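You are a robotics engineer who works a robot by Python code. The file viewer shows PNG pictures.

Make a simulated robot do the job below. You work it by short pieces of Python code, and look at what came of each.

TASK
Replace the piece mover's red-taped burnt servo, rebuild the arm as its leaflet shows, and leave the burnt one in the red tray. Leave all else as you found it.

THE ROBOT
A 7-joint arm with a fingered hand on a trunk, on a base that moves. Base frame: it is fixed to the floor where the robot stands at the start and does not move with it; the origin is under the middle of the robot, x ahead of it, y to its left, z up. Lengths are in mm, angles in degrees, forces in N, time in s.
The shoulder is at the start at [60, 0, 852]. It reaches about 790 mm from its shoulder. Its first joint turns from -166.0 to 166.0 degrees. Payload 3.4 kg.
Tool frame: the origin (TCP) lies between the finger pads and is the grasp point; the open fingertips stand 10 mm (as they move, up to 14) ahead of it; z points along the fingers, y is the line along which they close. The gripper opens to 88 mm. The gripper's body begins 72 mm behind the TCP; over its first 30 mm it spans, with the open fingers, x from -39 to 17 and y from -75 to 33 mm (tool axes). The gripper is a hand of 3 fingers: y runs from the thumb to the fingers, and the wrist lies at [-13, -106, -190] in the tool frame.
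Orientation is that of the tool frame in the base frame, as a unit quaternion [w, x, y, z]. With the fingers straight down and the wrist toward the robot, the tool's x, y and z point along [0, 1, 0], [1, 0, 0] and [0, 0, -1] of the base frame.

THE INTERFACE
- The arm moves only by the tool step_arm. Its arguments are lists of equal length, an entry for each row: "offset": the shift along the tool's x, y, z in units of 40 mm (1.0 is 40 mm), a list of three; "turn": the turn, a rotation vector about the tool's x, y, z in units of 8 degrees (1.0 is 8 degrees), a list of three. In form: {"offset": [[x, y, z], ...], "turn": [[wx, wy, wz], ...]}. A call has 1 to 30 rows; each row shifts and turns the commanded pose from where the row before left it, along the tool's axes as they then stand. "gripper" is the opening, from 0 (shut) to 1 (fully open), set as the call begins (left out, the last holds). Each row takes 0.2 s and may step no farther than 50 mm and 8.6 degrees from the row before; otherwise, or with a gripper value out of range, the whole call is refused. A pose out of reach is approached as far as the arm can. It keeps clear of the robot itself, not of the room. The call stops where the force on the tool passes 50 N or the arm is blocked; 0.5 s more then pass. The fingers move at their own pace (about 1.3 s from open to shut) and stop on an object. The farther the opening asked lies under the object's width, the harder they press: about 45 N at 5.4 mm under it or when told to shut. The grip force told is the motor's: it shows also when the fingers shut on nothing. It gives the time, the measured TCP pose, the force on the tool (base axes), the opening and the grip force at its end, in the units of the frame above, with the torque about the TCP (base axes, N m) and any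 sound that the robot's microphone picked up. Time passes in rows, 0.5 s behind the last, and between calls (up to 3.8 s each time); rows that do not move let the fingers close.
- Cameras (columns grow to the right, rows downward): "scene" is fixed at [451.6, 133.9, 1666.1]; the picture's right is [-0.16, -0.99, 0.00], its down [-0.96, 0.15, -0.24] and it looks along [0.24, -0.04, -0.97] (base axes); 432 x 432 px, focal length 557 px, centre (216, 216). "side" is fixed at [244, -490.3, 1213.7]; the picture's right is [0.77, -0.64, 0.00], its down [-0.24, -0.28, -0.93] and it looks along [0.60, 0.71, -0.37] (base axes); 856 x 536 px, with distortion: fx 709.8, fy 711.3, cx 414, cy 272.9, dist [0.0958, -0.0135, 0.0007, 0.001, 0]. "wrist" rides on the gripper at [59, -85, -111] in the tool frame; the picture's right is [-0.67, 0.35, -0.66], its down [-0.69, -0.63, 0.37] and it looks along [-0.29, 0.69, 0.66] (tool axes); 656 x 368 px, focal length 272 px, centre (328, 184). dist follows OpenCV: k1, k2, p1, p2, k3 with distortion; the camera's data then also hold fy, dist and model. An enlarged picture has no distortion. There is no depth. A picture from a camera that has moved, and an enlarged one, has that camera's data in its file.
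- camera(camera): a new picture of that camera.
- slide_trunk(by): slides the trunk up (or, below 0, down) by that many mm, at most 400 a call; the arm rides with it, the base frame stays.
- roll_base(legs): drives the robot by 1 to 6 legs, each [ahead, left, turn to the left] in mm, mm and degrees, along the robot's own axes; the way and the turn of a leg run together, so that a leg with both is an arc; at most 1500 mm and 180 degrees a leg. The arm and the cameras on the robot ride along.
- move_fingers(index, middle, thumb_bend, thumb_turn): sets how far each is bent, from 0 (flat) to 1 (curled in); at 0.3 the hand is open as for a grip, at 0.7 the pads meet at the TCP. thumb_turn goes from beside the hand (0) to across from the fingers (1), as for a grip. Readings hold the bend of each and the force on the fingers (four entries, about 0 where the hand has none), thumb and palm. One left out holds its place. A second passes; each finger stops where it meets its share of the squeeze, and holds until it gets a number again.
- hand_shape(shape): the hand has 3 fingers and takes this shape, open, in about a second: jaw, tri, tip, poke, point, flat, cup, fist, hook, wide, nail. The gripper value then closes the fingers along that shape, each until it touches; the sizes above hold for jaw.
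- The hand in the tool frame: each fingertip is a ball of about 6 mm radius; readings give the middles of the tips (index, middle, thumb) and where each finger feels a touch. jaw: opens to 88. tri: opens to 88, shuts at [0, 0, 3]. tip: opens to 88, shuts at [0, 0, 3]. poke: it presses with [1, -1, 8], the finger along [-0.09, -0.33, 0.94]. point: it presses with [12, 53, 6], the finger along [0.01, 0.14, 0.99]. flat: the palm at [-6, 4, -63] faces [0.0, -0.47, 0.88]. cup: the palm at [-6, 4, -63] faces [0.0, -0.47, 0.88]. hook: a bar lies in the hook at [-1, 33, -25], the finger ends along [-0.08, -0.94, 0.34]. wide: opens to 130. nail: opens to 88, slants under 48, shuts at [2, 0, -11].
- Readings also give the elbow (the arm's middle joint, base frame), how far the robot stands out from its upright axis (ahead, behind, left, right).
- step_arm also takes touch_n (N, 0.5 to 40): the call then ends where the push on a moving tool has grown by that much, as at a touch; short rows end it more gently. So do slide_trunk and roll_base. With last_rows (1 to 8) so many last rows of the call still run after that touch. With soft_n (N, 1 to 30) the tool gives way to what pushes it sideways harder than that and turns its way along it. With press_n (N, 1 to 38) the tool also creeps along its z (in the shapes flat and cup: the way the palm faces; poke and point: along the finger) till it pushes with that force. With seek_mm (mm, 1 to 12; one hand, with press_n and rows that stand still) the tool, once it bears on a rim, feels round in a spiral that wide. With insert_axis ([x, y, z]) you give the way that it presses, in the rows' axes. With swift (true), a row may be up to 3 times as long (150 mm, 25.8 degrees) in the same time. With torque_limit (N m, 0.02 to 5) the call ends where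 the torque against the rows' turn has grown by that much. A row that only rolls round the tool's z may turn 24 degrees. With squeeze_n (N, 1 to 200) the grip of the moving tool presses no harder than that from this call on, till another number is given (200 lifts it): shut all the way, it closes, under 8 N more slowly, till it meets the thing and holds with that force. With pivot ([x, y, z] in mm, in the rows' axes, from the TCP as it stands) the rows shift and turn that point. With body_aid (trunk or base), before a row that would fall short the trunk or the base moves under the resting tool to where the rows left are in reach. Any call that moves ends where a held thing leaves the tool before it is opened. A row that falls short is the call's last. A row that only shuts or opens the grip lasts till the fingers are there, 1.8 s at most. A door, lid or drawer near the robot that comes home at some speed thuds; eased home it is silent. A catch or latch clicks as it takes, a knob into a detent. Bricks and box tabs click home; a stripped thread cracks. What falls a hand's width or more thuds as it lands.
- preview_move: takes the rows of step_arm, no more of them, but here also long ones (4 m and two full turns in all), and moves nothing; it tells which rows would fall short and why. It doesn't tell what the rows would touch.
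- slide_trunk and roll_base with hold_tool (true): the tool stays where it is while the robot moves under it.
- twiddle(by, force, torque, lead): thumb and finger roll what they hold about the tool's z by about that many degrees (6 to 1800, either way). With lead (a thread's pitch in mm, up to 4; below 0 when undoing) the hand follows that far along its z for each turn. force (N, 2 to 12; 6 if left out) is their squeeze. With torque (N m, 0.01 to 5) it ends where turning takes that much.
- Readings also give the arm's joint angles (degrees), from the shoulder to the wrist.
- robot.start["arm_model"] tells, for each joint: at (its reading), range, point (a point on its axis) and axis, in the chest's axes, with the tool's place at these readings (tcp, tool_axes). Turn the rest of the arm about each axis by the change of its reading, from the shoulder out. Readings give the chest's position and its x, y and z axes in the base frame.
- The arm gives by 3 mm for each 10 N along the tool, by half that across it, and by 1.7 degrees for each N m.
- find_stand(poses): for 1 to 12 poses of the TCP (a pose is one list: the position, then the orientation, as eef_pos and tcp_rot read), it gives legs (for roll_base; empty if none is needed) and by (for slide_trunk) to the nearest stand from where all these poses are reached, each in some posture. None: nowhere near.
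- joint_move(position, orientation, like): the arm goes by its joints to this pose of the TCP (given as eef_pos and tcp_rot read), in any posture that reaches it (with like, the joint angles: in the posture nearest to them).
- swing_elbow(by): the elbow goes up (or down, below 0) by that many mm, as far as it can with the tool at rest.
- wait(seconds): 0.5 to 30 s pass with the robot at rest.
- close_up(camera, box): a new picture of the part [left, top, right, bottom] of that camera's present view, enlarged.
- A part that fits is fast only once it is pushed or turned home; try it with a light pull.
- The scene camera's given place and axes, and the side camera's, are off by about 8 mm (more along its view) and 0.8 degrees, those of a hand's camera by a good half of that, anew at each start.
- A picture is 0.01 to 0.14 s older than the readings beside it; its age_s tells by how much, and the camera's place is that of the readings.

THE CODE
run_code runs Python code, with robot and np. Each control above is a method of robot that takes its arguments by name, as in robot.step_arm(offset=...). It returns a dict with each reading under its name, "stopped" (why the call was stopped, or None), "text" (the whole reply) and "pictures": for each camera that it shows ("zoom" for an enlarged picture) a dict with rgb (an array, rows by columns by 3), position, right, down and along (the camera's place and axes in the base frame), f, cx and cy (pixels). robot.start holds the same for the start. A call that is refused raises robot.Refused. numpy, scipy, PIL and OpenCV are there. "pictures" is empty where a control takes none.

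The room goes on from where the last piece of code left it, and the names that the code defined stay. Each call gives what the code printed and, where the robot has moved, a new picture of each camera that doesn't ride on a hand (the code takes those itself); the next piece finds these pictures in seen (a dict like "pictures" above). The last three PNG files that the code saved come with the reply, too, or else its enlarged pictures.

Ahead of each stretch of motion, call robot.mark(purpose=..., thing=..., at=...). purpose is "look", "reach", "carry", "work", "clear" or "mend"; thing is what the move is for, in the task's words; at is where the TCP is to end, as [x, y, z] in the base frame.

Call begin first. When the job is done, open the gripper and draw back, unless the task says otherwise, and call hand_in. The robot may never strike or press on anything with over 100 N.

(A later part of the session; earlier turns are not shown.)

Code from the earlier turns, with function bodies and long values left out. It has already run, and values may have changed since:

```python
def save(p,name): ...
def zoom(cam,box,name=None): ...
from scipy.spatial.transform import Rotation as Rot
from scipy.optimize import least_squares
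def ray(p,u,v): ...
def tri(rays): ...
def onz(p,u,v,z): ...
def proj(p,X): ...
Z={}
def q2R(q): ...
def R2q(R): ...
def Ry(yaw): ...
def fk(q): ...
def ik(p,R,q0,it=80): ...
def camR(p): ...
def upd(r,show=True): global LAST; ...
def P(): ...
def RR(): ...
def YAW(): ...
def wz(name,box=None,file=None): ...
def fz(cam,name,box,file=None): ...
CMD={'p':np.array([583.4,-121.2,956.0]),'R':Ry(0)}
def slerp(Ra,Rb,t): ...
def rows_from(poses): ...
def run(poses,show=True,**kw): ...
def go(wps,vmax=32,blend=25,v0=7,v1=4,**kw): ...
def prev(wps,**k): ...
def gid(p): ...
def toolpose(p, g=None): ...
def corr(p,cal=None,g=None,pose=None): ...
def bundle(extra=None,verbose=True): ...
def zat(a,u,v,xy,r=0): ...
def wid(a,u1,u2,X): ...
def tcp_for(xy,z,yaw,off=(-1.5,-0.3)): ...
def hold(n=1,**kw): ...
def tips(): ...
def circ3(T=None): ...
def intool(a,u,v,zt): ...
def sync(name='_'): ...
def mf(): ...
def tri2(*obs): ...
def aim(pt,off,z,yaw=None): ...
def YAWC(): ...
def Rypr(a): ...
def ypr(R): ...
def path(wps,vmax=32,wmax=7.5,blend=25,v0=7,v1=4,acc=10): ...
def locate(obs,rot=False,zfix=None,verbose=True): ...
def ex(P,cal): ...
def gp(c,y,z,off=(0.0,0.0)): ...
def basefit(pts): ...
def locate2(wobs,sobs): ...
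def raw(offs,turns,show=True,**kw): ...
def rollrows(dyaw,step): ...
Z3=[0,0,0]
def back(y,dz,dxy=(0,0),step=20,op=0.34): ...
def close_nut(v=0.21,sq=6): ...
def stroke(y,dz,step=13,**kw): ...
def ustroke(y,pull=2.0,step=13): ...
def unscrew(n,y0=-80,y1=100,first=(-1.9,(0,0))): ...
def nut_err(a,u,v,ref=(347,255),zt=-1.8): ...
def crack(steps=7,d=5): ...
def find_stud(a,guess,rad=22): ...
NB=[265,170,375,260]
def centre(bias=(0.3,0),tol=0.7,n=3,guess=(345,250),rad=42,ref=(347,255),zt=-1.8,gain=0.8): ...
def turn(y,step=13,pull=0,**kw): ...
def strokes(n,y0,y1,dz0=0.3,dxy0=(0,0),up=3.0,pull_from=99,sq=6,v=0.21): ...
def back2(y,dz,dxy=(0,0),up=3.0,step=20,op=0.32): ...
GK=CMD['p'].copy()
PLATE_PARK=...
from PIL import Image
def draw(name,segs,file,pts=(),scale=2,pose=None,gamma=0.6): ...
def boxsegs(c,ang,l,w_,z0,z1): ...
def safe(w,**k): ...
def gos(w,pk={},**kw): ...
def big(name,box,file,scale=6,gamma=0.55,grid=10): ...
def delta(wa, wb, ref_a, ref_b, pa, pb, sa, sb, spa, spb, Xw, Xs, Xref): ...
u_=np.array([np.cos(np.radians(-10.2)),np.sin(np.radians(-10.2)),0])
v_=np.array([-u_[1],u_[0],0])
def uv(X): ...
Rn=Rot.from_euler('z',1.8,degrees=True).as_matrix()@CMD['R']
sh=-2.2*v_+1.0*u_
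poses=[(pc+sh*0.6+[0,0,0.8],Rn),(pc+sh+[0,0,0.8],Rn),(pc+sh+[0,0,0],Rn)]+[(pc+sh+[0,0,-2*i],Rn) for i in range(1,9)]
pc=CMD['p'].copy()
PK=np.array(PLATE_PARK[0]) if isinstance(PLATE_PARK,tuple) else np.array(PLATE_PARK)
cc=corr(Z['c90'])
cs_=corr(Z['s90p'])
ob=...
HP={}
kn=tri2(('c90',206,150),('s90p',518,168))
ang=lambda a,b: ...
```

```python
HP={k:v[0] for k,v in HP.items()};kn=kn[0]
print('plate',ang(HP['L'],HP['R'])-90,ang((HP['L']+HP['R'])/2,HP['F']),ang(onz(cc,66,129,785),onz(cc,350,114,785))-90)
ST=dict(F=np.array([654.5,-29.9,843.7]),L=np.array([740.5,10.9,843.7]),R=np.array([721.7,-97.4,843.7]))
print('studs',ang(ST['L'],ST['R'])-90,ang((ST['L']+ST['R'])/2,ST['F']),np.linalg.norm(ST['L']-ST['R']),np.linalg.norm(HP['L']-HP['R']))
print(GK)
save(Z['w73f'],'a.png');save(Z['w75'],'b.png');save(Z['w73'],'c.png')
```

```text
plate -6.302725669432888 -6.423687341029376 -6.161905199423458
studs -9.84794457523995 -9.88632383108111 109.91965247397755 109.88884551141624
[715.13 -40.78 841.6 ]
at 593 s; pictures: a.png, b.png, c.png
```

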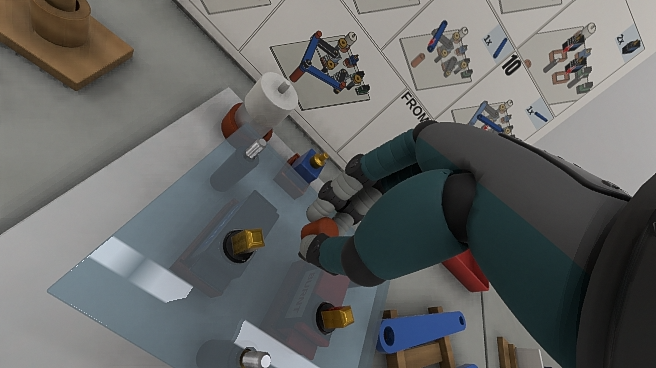

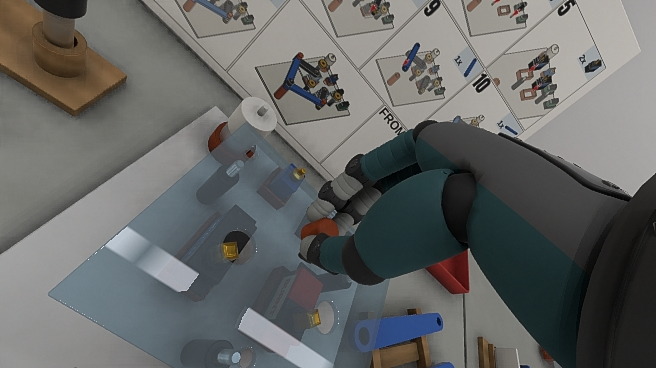

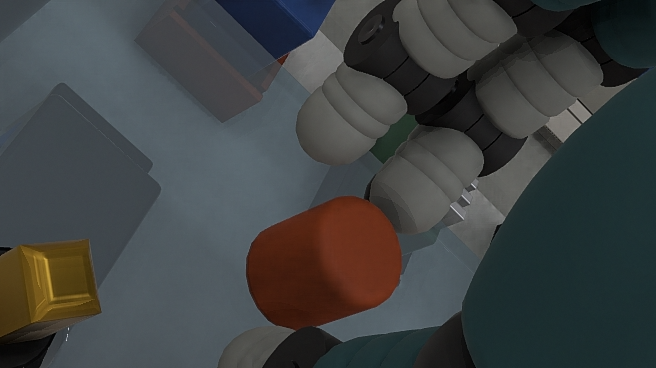

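```python
YP=-6.3
GP1=np.array([620.0,179.4,796.2])
robot.mark(purpose='reach',thing='clear plate',at=[float(a) for a in GP1])
gos([((pc[0],pc[1],875),YAWC()),((655,60,885),-50),(np.r_[GP1[:2],860],YP),(GP1+[0,0,1.5],YP)],pk=dict(blend=20))
tips()
wz('w91',NB,'a.png')
print(intool('w73',360,250,-3.5))
```

```text
t=597.8 p [619.7 179.1 798.5] yaw -6.16 zax [ 0.08 -0.09] F [-0.1, -0.2, 0.0] T [-0.02, 0.02, 0.01] w 29.8 ff 0.0 stop: None
tips [[6.7, 21.2, 2.7], [-7.8, 21.4, 2.4], [1.2, -21.9, 2.2]] ff [0.0, 0.0, 0.0, 0.0, 0.0, 0.1]
[-0.41  1.95 -3.5 ]
at 598 s; pictures: scene, side, a.png
```

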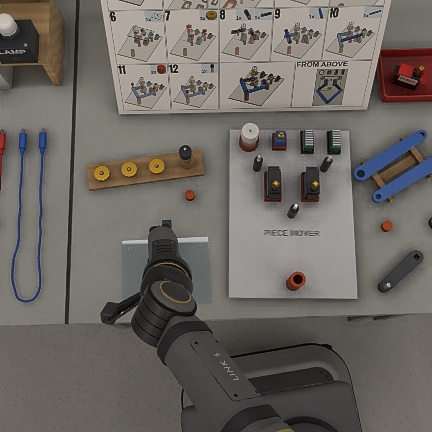

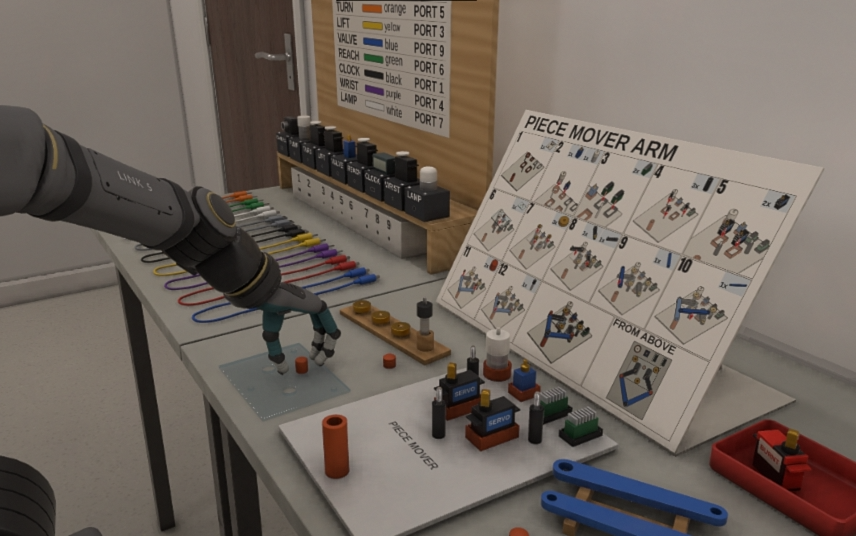

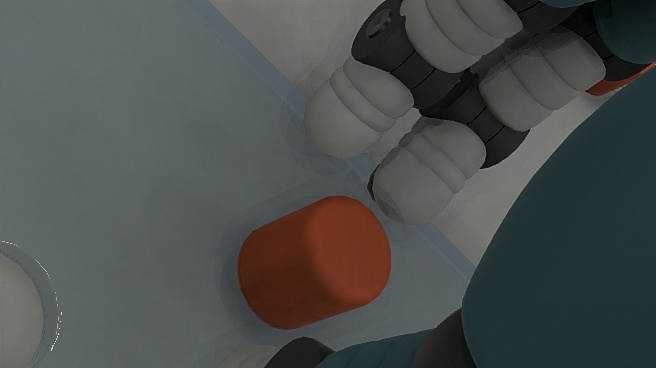

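```python
raw([[0,0.6/40,1.0/40],[0,0.5/40,0.6/40]],[Z3,Z3])
hold(4,gripper=0.065,squeeze_n=12);tips()
wz('w92',NB,'a.png');wz('w92f',None,'b.png')
```

```text
t=598.5 p [619.4 180.1 793. ] yaw -6.16 zax [-0.09 -0.08] F [-0.1, -0.1, 0.4] T [0.02, 0.02, 0.0] w 29.8 ff 0.1 stop: None
t=600.1 p [619.4 180.  793. ] yaw -6.16 zax [-0.09 -0.08] F [0.0, -0.9, 0.2] T [-0.04, 0.03, 0.03] w 11.5 ff 8.2 stop: None
tips [[7.0, 9.6, 2.1], [-6.8, 10.9, 3.1], [0.6, -10.6, 2.1]] ff [2.2, 4.6, 0.0, 0.0, 6.4, 0.1]
at 600 s; pictures: scene, side, a.png, b.png
```

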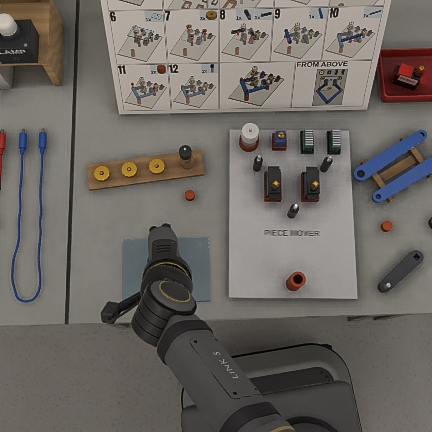

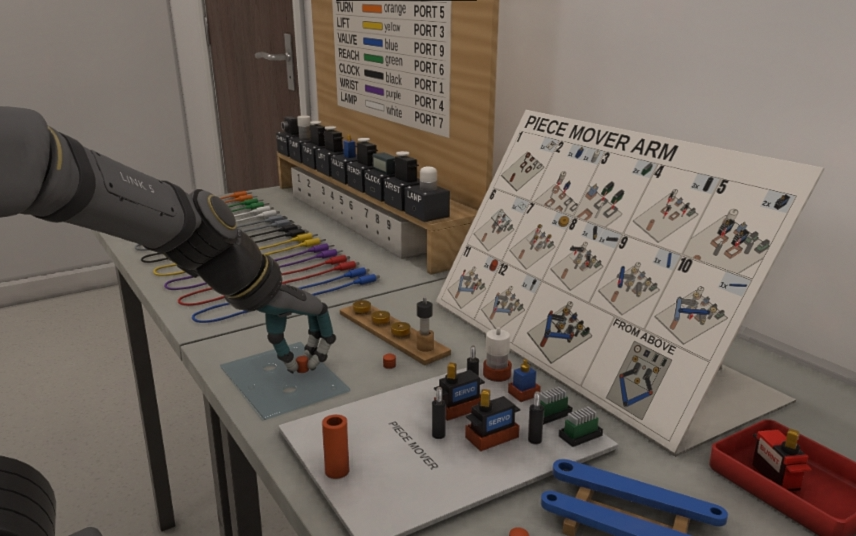

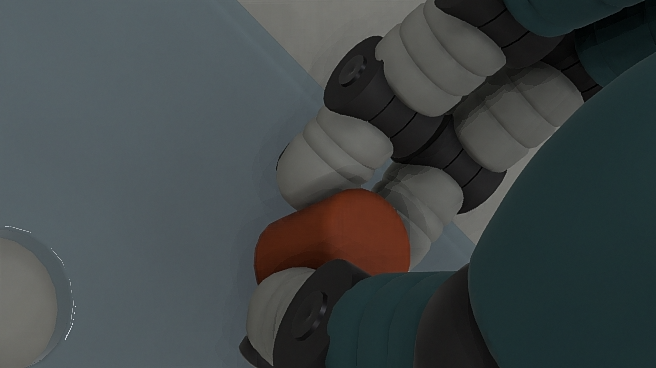

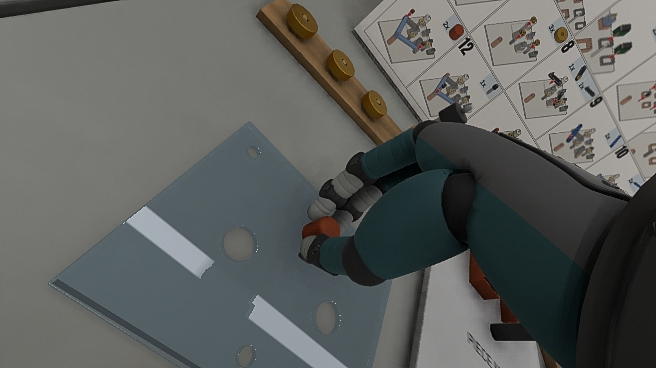

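```python
Image.fromarray(big('w92f',[30,100,400,368],None,4,grid=10)).save('a.png')
fz('scene','c92',[115,228,220,312],'b.png')
fz('side','s92p',[210,330,360,425],'c.png')
```

```text
at 600 s; pictures: a.png, b.png, c.png
```

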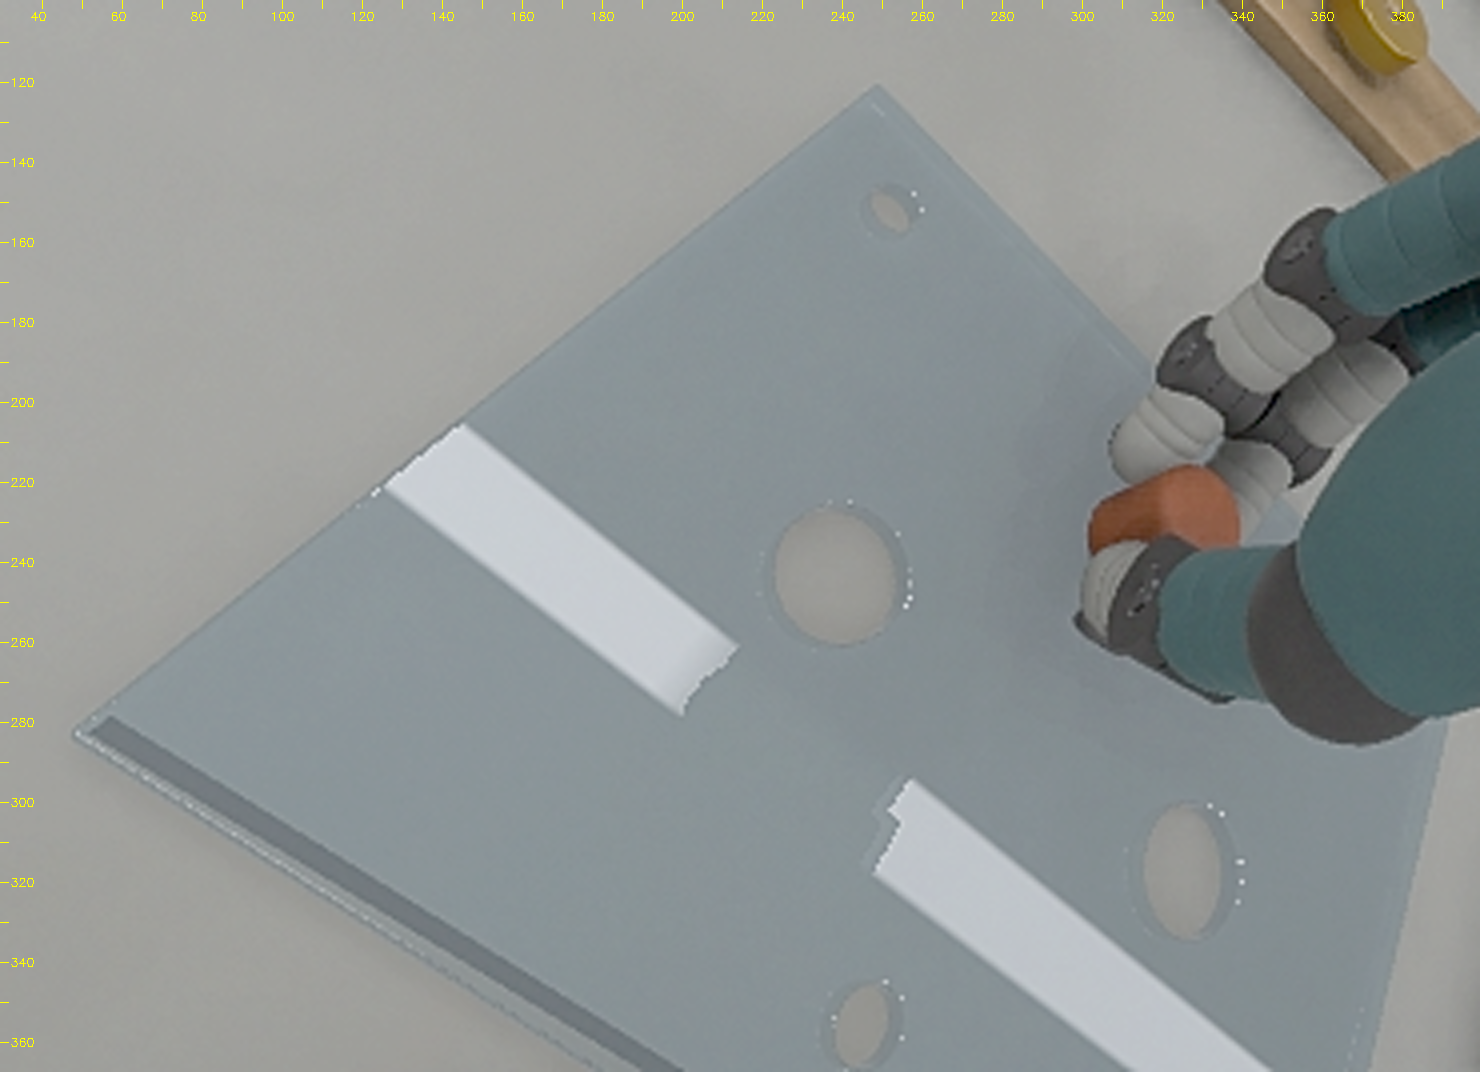

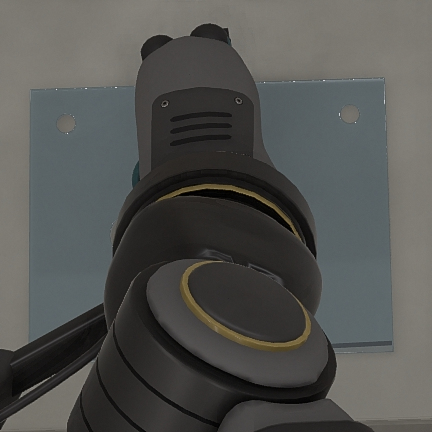

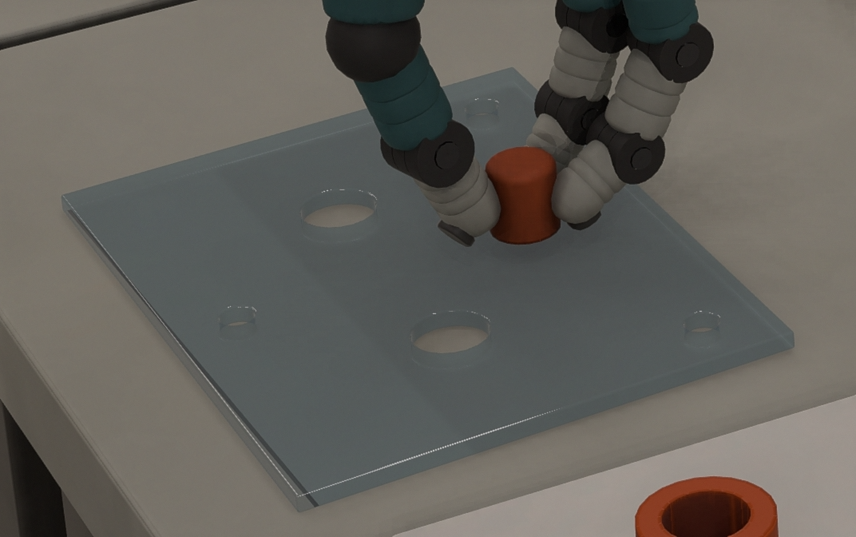

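```python
print(CMD['p'],toolpose(Z['w92f'])[0])
YI=-8.8;GI=np.array([715.4,-40.3,841.6])
robot.mark(purpose='carry',thing='clear plate',at=[float(a) for a in GI])
pc=CMD['p'].copy()
gos([((pc[0],pc[1],850),YP),((650,130,888),YP),(np.r_[GI[:2],890],YI),(np.r_[GI[:2],868],YI)],pk=dict(blend=25,vmax=26,acc=6))
tips()
wz('w93f',None,'a.png')
fz('side','s93',[415,320,575,420],'b.png')
fz('scene','c93',[245,140,345,230],'c.png')
```

```text
[621.09 179.28 796.1 ] [620.12 178.84 794.25]
t=604.1 p [714.6 -41.  866.4] yaw -8.51 zax [-0.15  0.17] F [0.3, 0.0, -0.2] T [0.01, -0.01, 0.01] w 9.9 ff 11.7 stop: None
tips [[7.7, 8.7, 2.7], [-6.8, 10.9, 3.1], [0.6, -10.6, 2.1]] ff [4.3, 6.9, 0.0, 0.0, 9.6, 0.1]
at 604 s; pictures: scene, side, a.png, b.png, c.png
```

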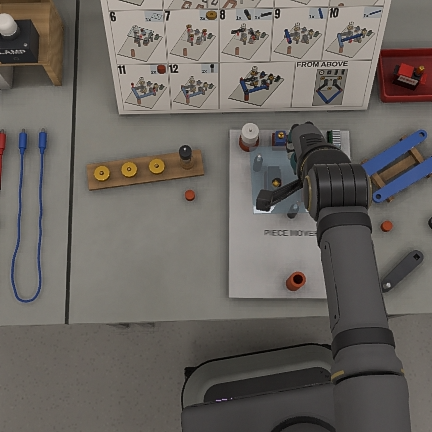

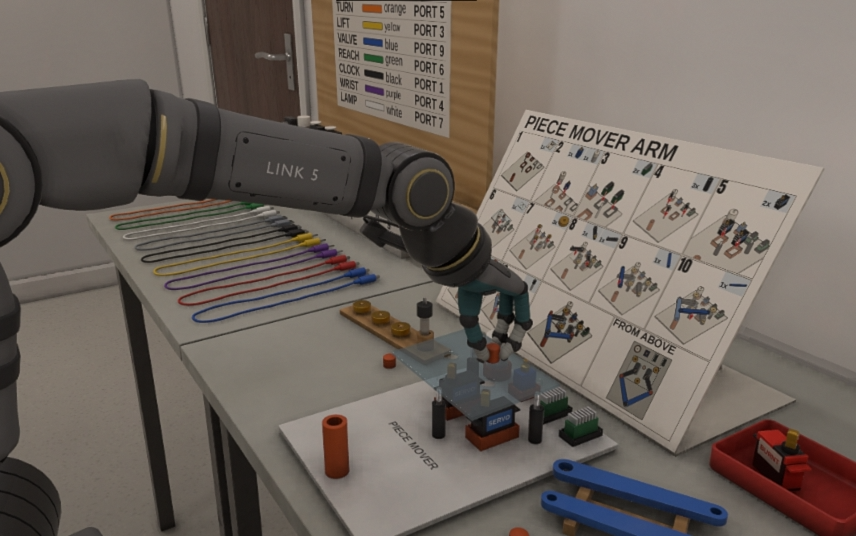

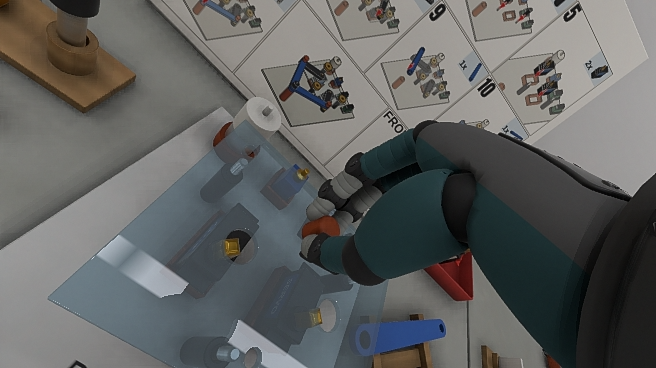

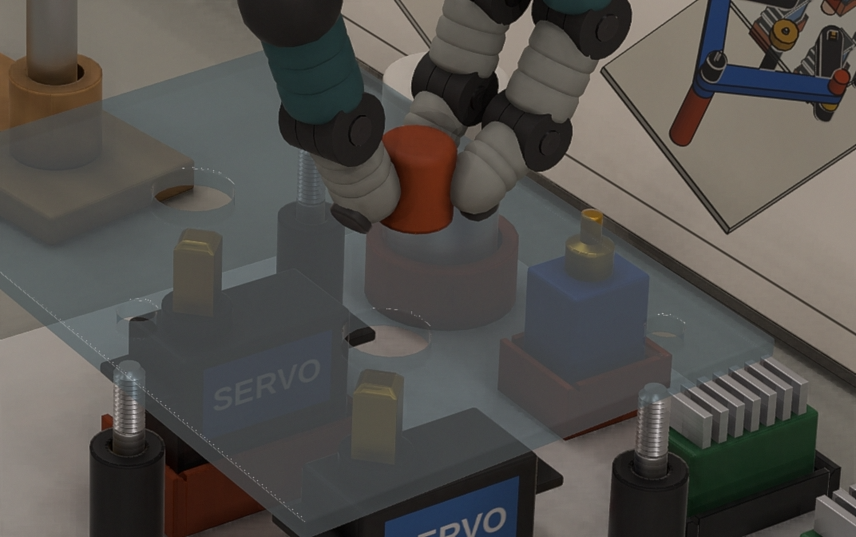

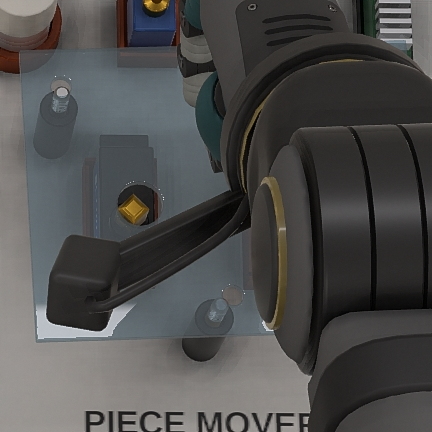

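```python
Image.fromarray(big('c93',[10,40,290,350],None,4,grid=10,gamma=0.7)).save('a.png')
Image.fromarray(big('s93',[90,140,790,450],None,2,grid=25)).save('b.png')
wz('w93',[190,120,390,368]);Image.fromarray(big('w93',[150,0,520,368],None,3,grid=10)).save('c.png')
print(Z['w93']['rgb'].shape)
```

```text
(368, 656, 3)
at 604 s; pictures: a.png, b.png, c.png
```

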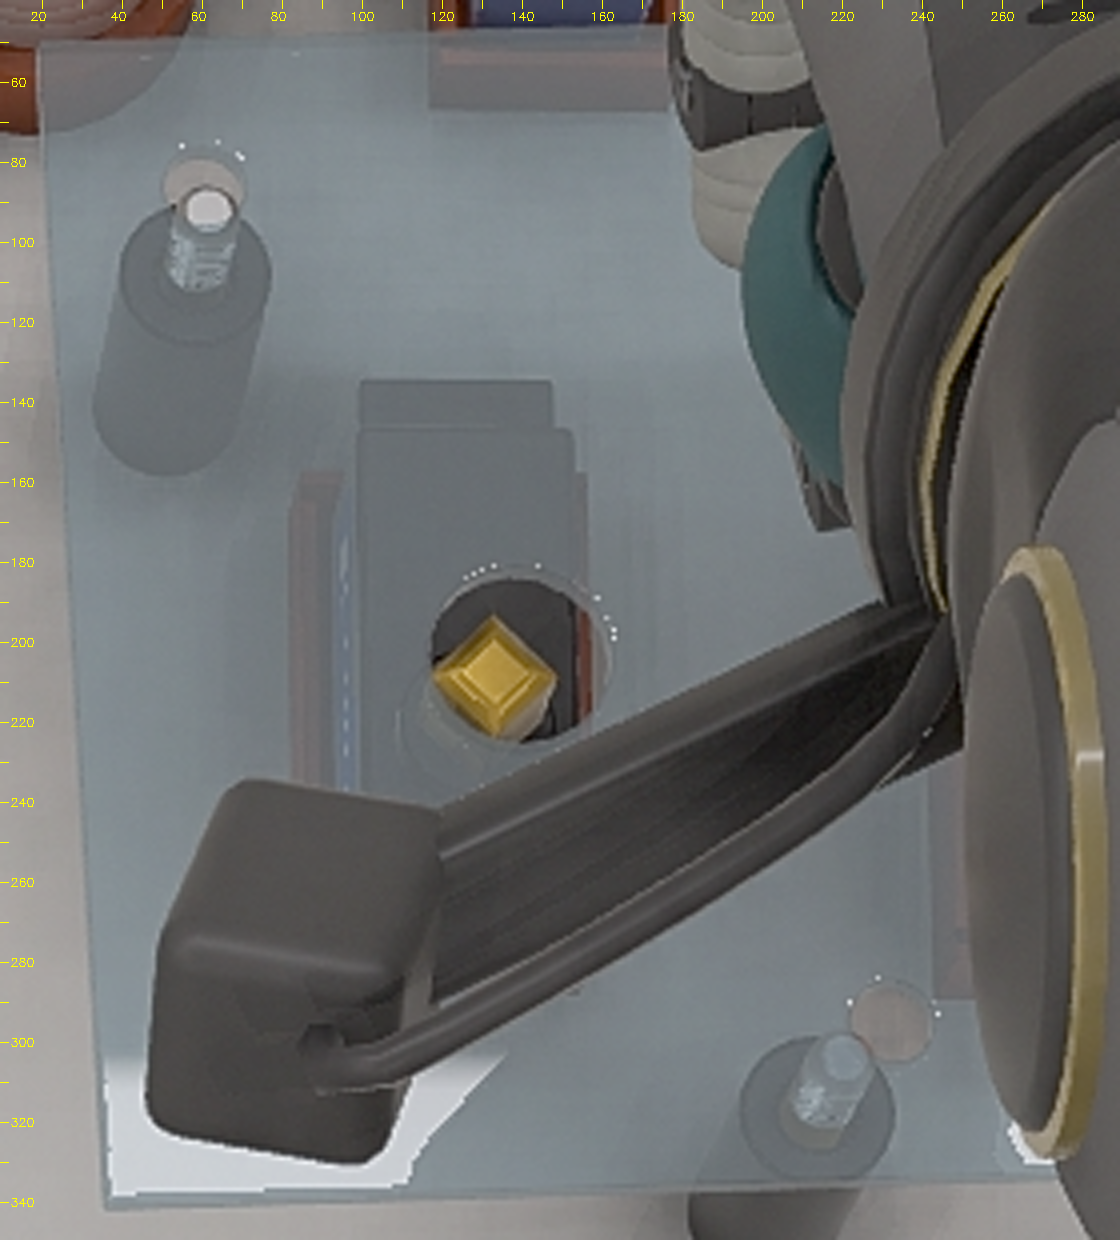

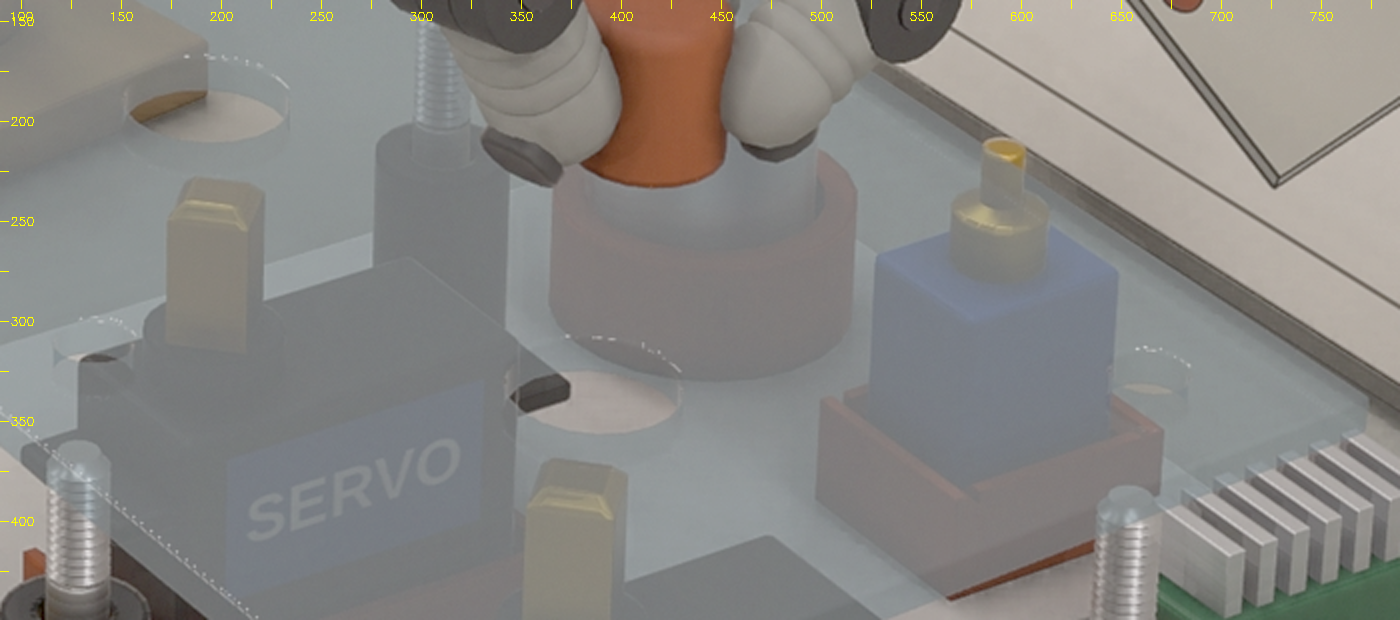

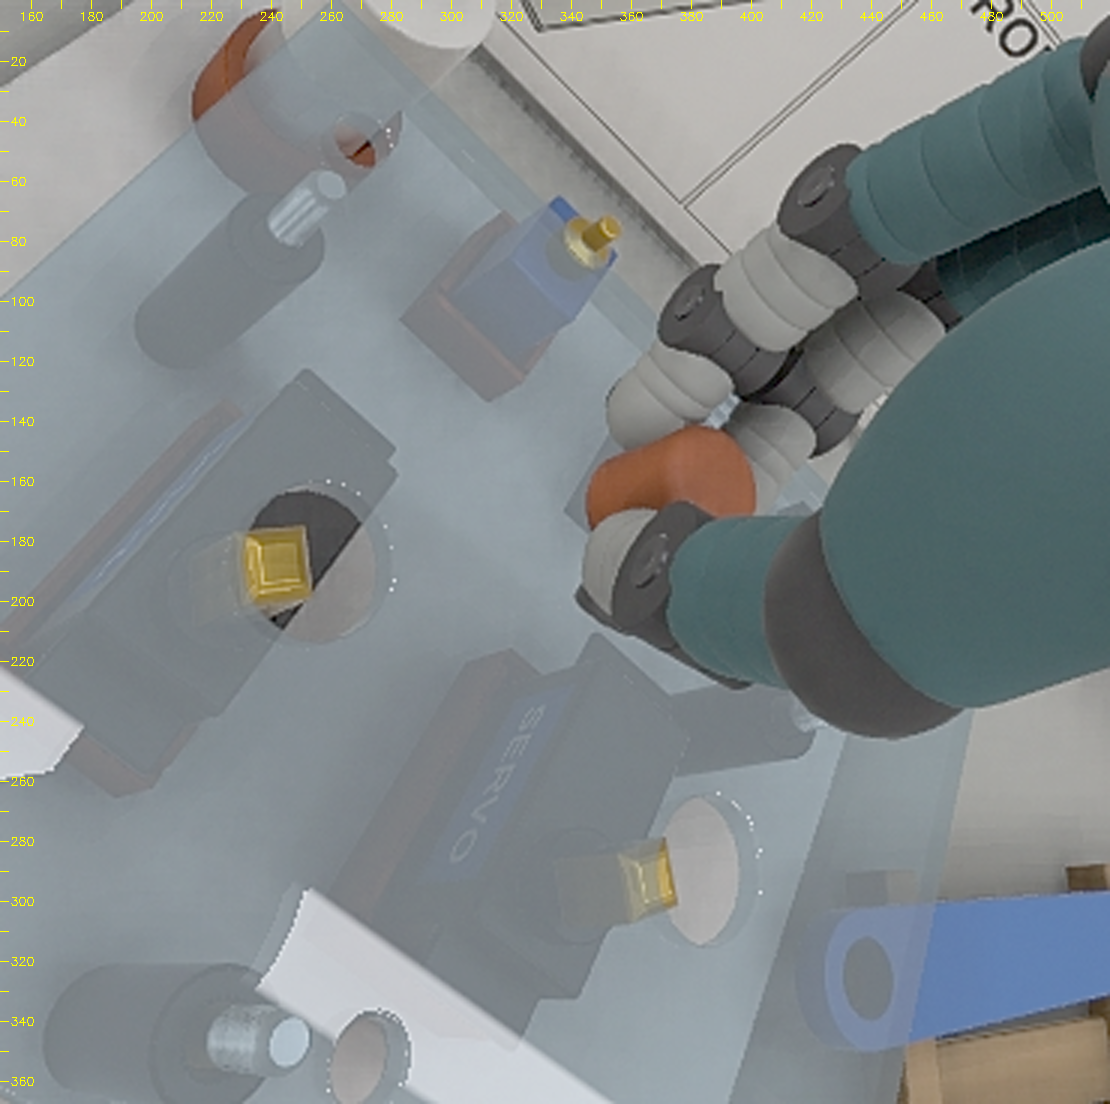

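```python
TOP=dict(F=ST['F'],L=ST['L'],R=ST['R'],bL=np.array([693.5,-6.2,846.5]),bR=np.array([682.8,-64.8,846.5]))
KN=np.array([717.3,-40.85])
def platefit(obs,z0):
    def res(x):
        Rm=Rot.from_euler('zyx',x[3:],degrees=True).as_matrix();out=[]
        for a,k,h,s in obs:
            c=corr(Z[a]);H=np.r_[KN,0]+x[:3]+Rm@np.r_[TOP[k][:2]-KN,0]
            mm=np.linalg.norm(H-c['position'])/c['f']
            out+=list((proj(c,H)-proj(c,TOP[k])-(np.array(h)-s))*mm)
        return np.r_[out,x[4:]*0.1]
    s=least_squares(res,[0,0,z0,0,0,0]);print('dx dy z yaw pitch roll',s.x,'res',np.round(res(s.x)[:-2],1));return s.x
x=platefit([('c93','L',(60.5,87),(61.5,91.5)),('c93','bL',(138.5,204.5),(132.5,208.5)),('c93','F',(232,295),(220.5,303.5)),
('s93','bL',(193,197),(198,235)),('s93','F',(136,318),(129,364)),('s93','bR',(388,340),(378,377)),('s93','R',(665,333),(653,386)),
('w93','L',(270,46),(259,62)),('w93','bL',(253,188),(242,187)),('w93','bR',(383.5,290),(369,291)),('w93','F',(270,352),(246,347))],854)
```

```text
dx dy z yaw pitch roll [ -0.09   0.66 855.27   2.86  -1.01   2.11] res [ 0.3 -0.4 -0.2  0.1  0.1  0.3  0.2 -0.3  0.   0.2 -0.1  0.4 -0.6 -0.1 -0.3  0.6  0.3 -0.6  0.5 -0.9 -0.2  0.6]
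at 604 s; pictures: none, as the robot has not moved
```

```python
Rm=Rot.from_euler('zyx',x[3:],degrees=True).as_matrix()
pc=CMD['p'].copy();Rn=Rm.T@CMD['R'];sh=np.array([0.3,-0.22,0])
Rh=Rot.from_rotvec(Rot.from_matrix(Rm.T).as_rotvec()*0.6).as_matrix()@CMD['R']
run([(pc+sh*0.6+[0,0,-1],Rh),(pc+sh+[0,0,-3.5],Rn),(pc+sh+[0,0,-6],Rn),(pc+sh+[0,0,-7],Rn),(pc+sh+[0,0,-7],Rn)])
tips()
fz('side','s94',[415,320,575,420]);fz('scene','c94',[245,140,345,230]);wz('w94',[190,120,390,368])
Image.fromarray(big('c94',[10,40,290,350],None,4,grid=10,gamma=0.7)).save('a.png')
Image.fromarray(big('s94',[90,140,790,450],None,2,grid=25)).save('b.png')
Image.fromarray(big('w94',[150,0,520,368],None,3,grid=10)).save('c.png')
```

```text
t=605.1 p [715.7 -39.4 860.2] yaw -11.62 zax [-1.18 -2.  ] F [0.3, -0.1, 0.4] T [0.04, -0.01, 0.01] w 9.9 ff 12.1 stop: None
tips [[7.7, 8.7, 2.7], [-6.8, 10.9, 3.1], [0.6, -10.6, 2.1]] ff [4.4, 7.0, 0.0, 0.1, 9.6, 0.1]
at 605 s; pictures: scene, side, a.png, b.png, c.png
```

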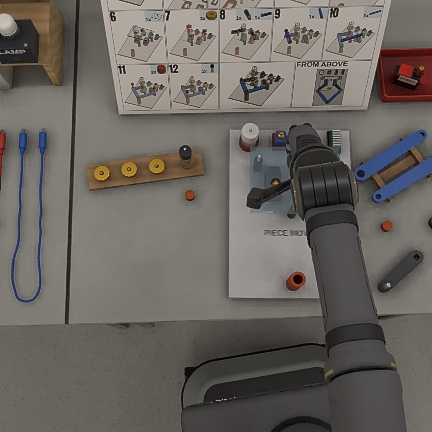

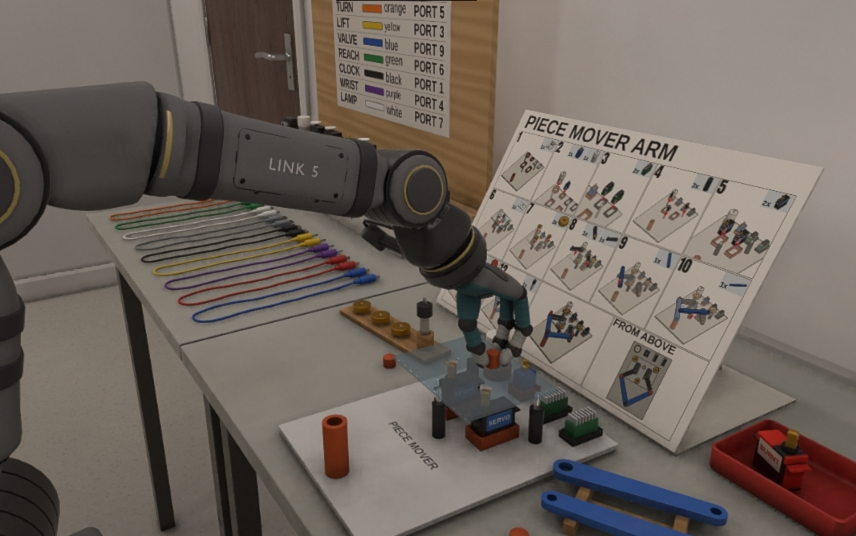

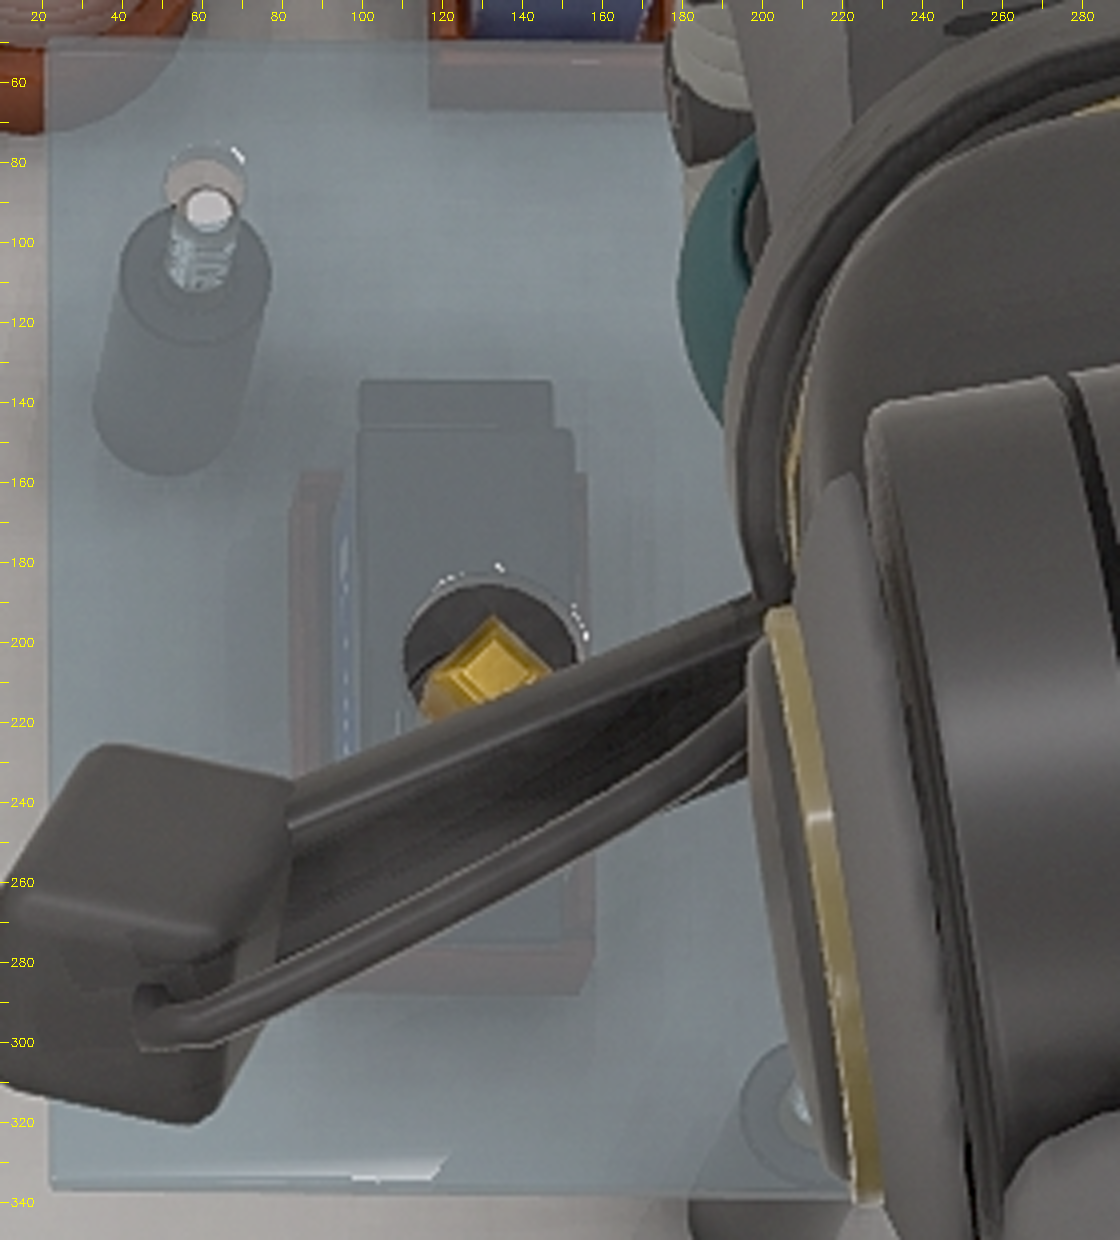

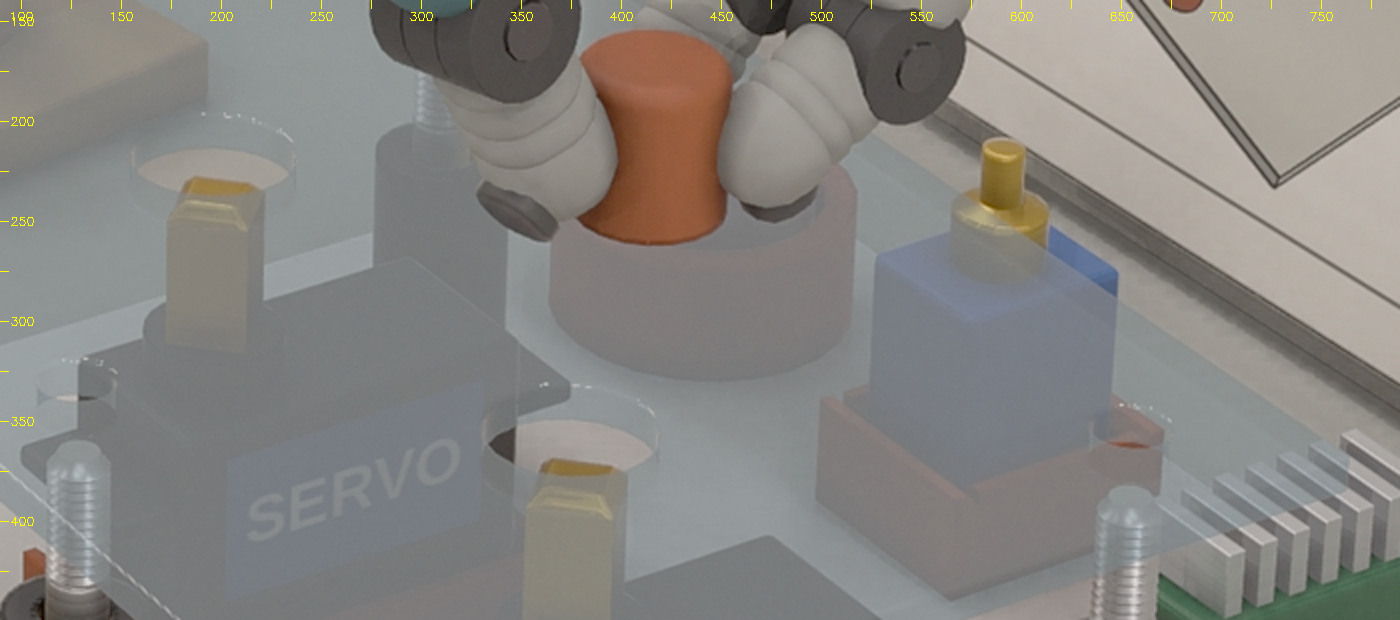

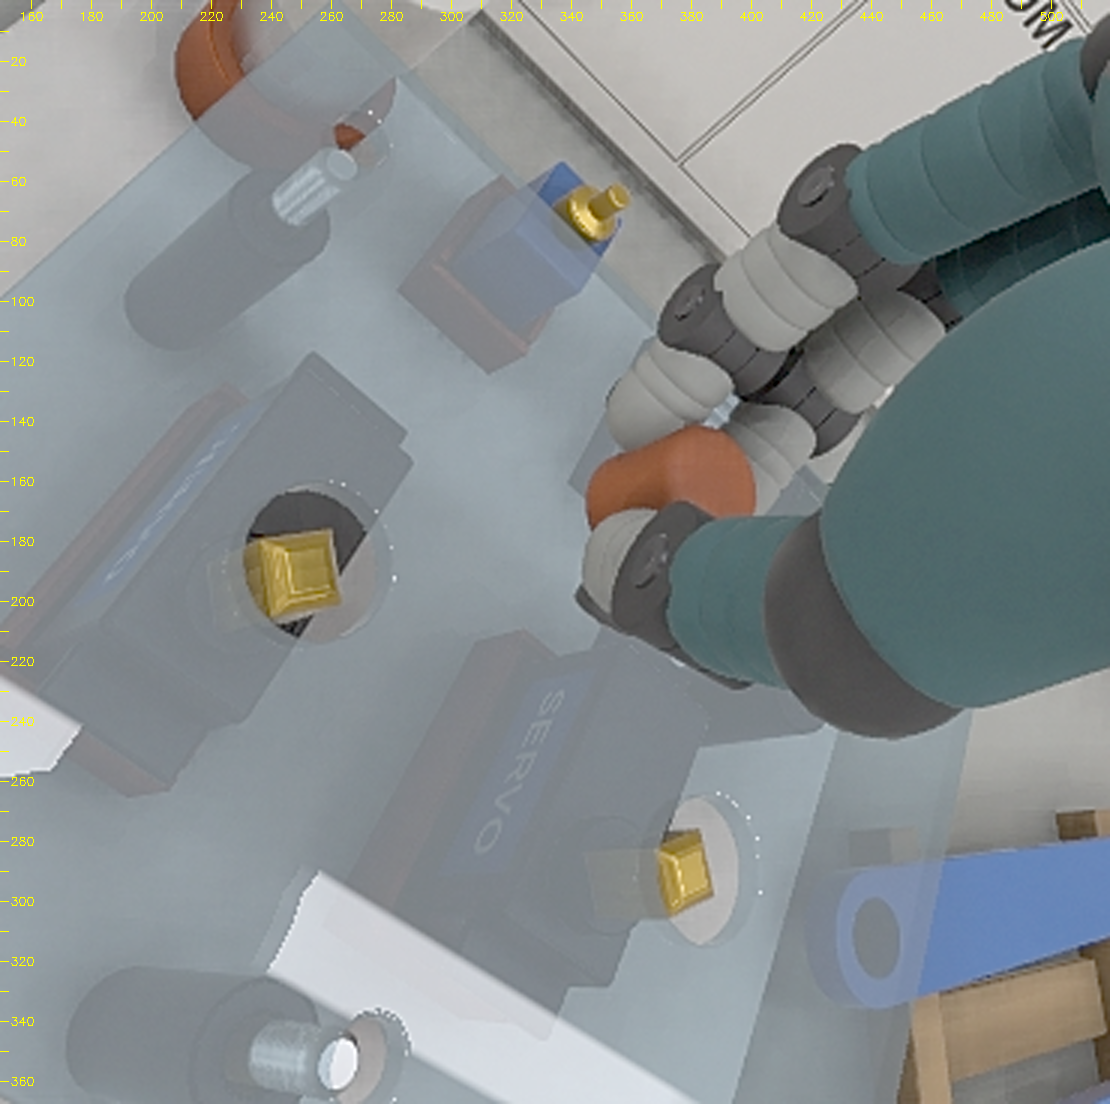

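```python
x=platefit([('c94','L',(60.5,87),(61.5,91.5)),('c94','bL',(132,206),(132.5,208.5)),
('s94','bL',(196,226),(198,235)),('s94','F',(128,338),(129,364)),('s94','bR',(375,363),(378,377)),('s94','R',(655,362),(653,386)),
('w94','L',(268,46),(263,54)),('w94','bL',(253,188),(252,189)),('w94','bR',(383.5,290),(380.5,290)),('w94','F',(270,352),(262.5,354))],848)
```

```text
dx dy z yaw pitch roll [  0.23   0.59 848.44  -0.05   0.27  -0.17] res [ 0.1 -0.1 -0.3  0.1  0.2 -0.3 -0.   0.1  0.3  0.3 -0.4 -0.2 -0.   0.6  0.2 -0.6 -0.  -0.5 -0.1  0.6]
at 605 s; pictures: none, as the robot has not moved
```

```python
pc=CMD['p'].copy();Rn=CMD['R'].copy();sh=np.array([-0.2,-0.55,0])
r=run([(pc+sh+[0,0,-1],Rn)]+[(pc+sh+[0,0,-1-2.5*i],Rn) for i in range(1,10)],touch_n=3)
tips()
fz('side','s95',[415,335,575,435],'a.png');wz('w95f',None,'b.png')
```

```text
t=607.5 p [715.2 -40.6 843.2] yaw -11.62 zax [-1.18 -2.  ] F [1.1, 0.6, -0.8] T [0.03, 0.01, 0.01] w 10.3 ff 11.9 stop: stopped in row 10: the force on the tool changed by as much as was asked; the commanded pose now lies on the row's line, as far along as the tool got
STOPPED stopped in row 10: the force on the tool changed by as much as was asked; the commanded pose now lies on the row's line, as far along as the tool got
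tips [[6.5, 8.9, 3.4], [-8.0, 10.1, 3.0], [0.6, -10.6, 2.1]] ff [4.5, 6.3, 0.0, 0.1, 9.4, 0.0]
at 608 s; pictures: scene, side, a.png, b.png
```

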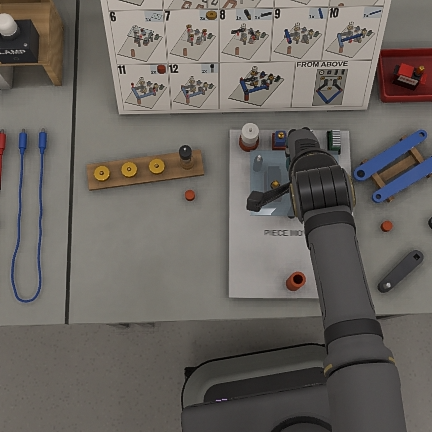

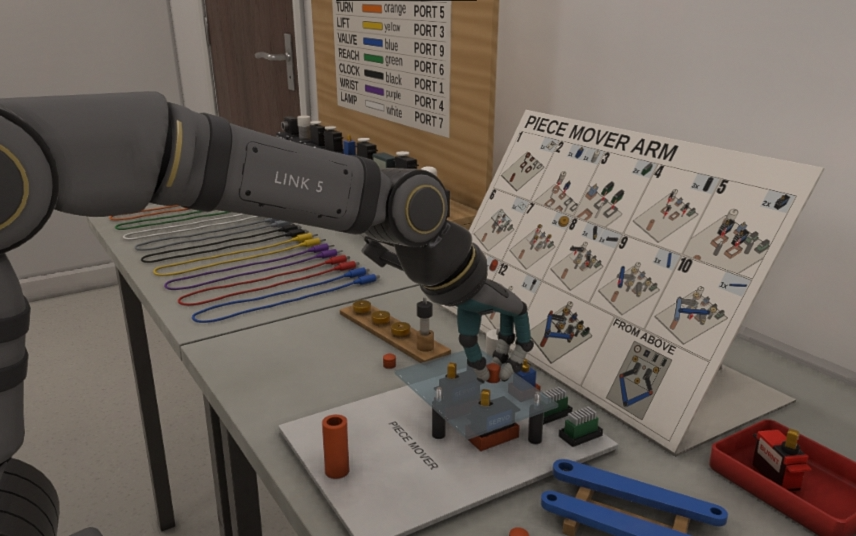

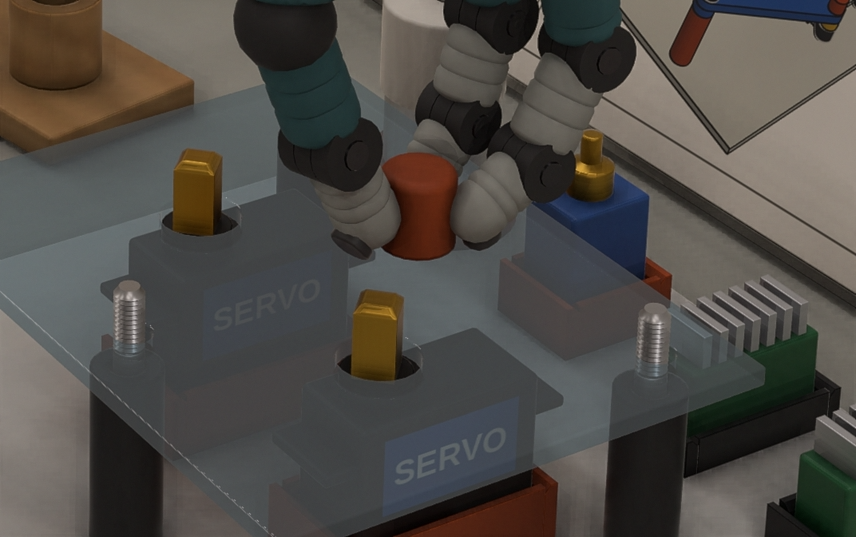

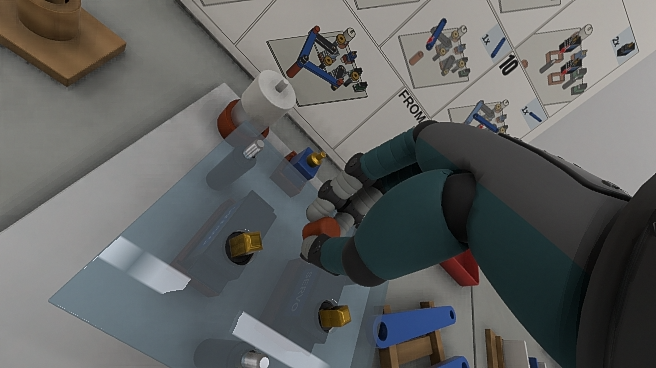

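```python
sync();print(CMD['p'])
robot.mark(purpose='clear',thing='clear plate',at=[715.,-41.,870.])
hold(2,gripper=0.36)
fz('side','s96',[415,335,575,435])
def platesegs(z0=826.5,z1=830.5):
    cen=(ST['L']+ST['R'])[:2]/2
    return cen
cor=[onz(corr(Z['c90']),u,v,785) for u,v in ((30,96),(383,79),(397,351),(33,368))]
A=np.array([HP[k][:2] for k in 'FLR']);B=np.array([ST[k][:2] for k in 'FLR']);th=np.radians(-9.87+6.33)
Rq=np.array([[np.cos(th),-np.sin(th)],[np.sin(th),np.cos(th)]])
PCOR=[Rq@(c[:2]-A.mean(0))+B.mean(0) for c in cor];print(PCOR)
sg=[(np.r_[PCOR[i],z],np.r_[PCOR[(i+1)%4],z]) for i in range(4) for z in (826.5,830.5)]
draw('s96',sg,'a.png',[TOP[k] for k in TOP],scale=1.6)
print([k for k in Z if k[0]=='s'][-40:])
```

```text
[715.41 -41.05 843.19]
t=609.1 p [714.8 -41.1 843.5] yaw -11.62 zax [-1.18 -2.  ] F [-0.1, -0.3, 0.2] T [0.02, -0.01, 0.01] w 31.3 ff 0.0 stop: None
[array([756.01,  22.21]), array([ 732.29, -112.88]), array([628.68, -95.12]), array([652.87,  40.14])]
['s49', 's50', 's51', 's52', 's53', 's54', 's55', 's57', 's58', 's59', 's63', 's64', 's65', 's66', 's67', 's68', 's69', 's70', 's71', 's72', 's73', 's74', 's77', 's78', 's79', 's80', 's81', 's83', 's84', 's85', 's87', 's88', 's89', 's90', 's90p', 's92p', 's93', 's94', 's95', 's96']
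at 609 s; pictures: scene, side, a.png
```

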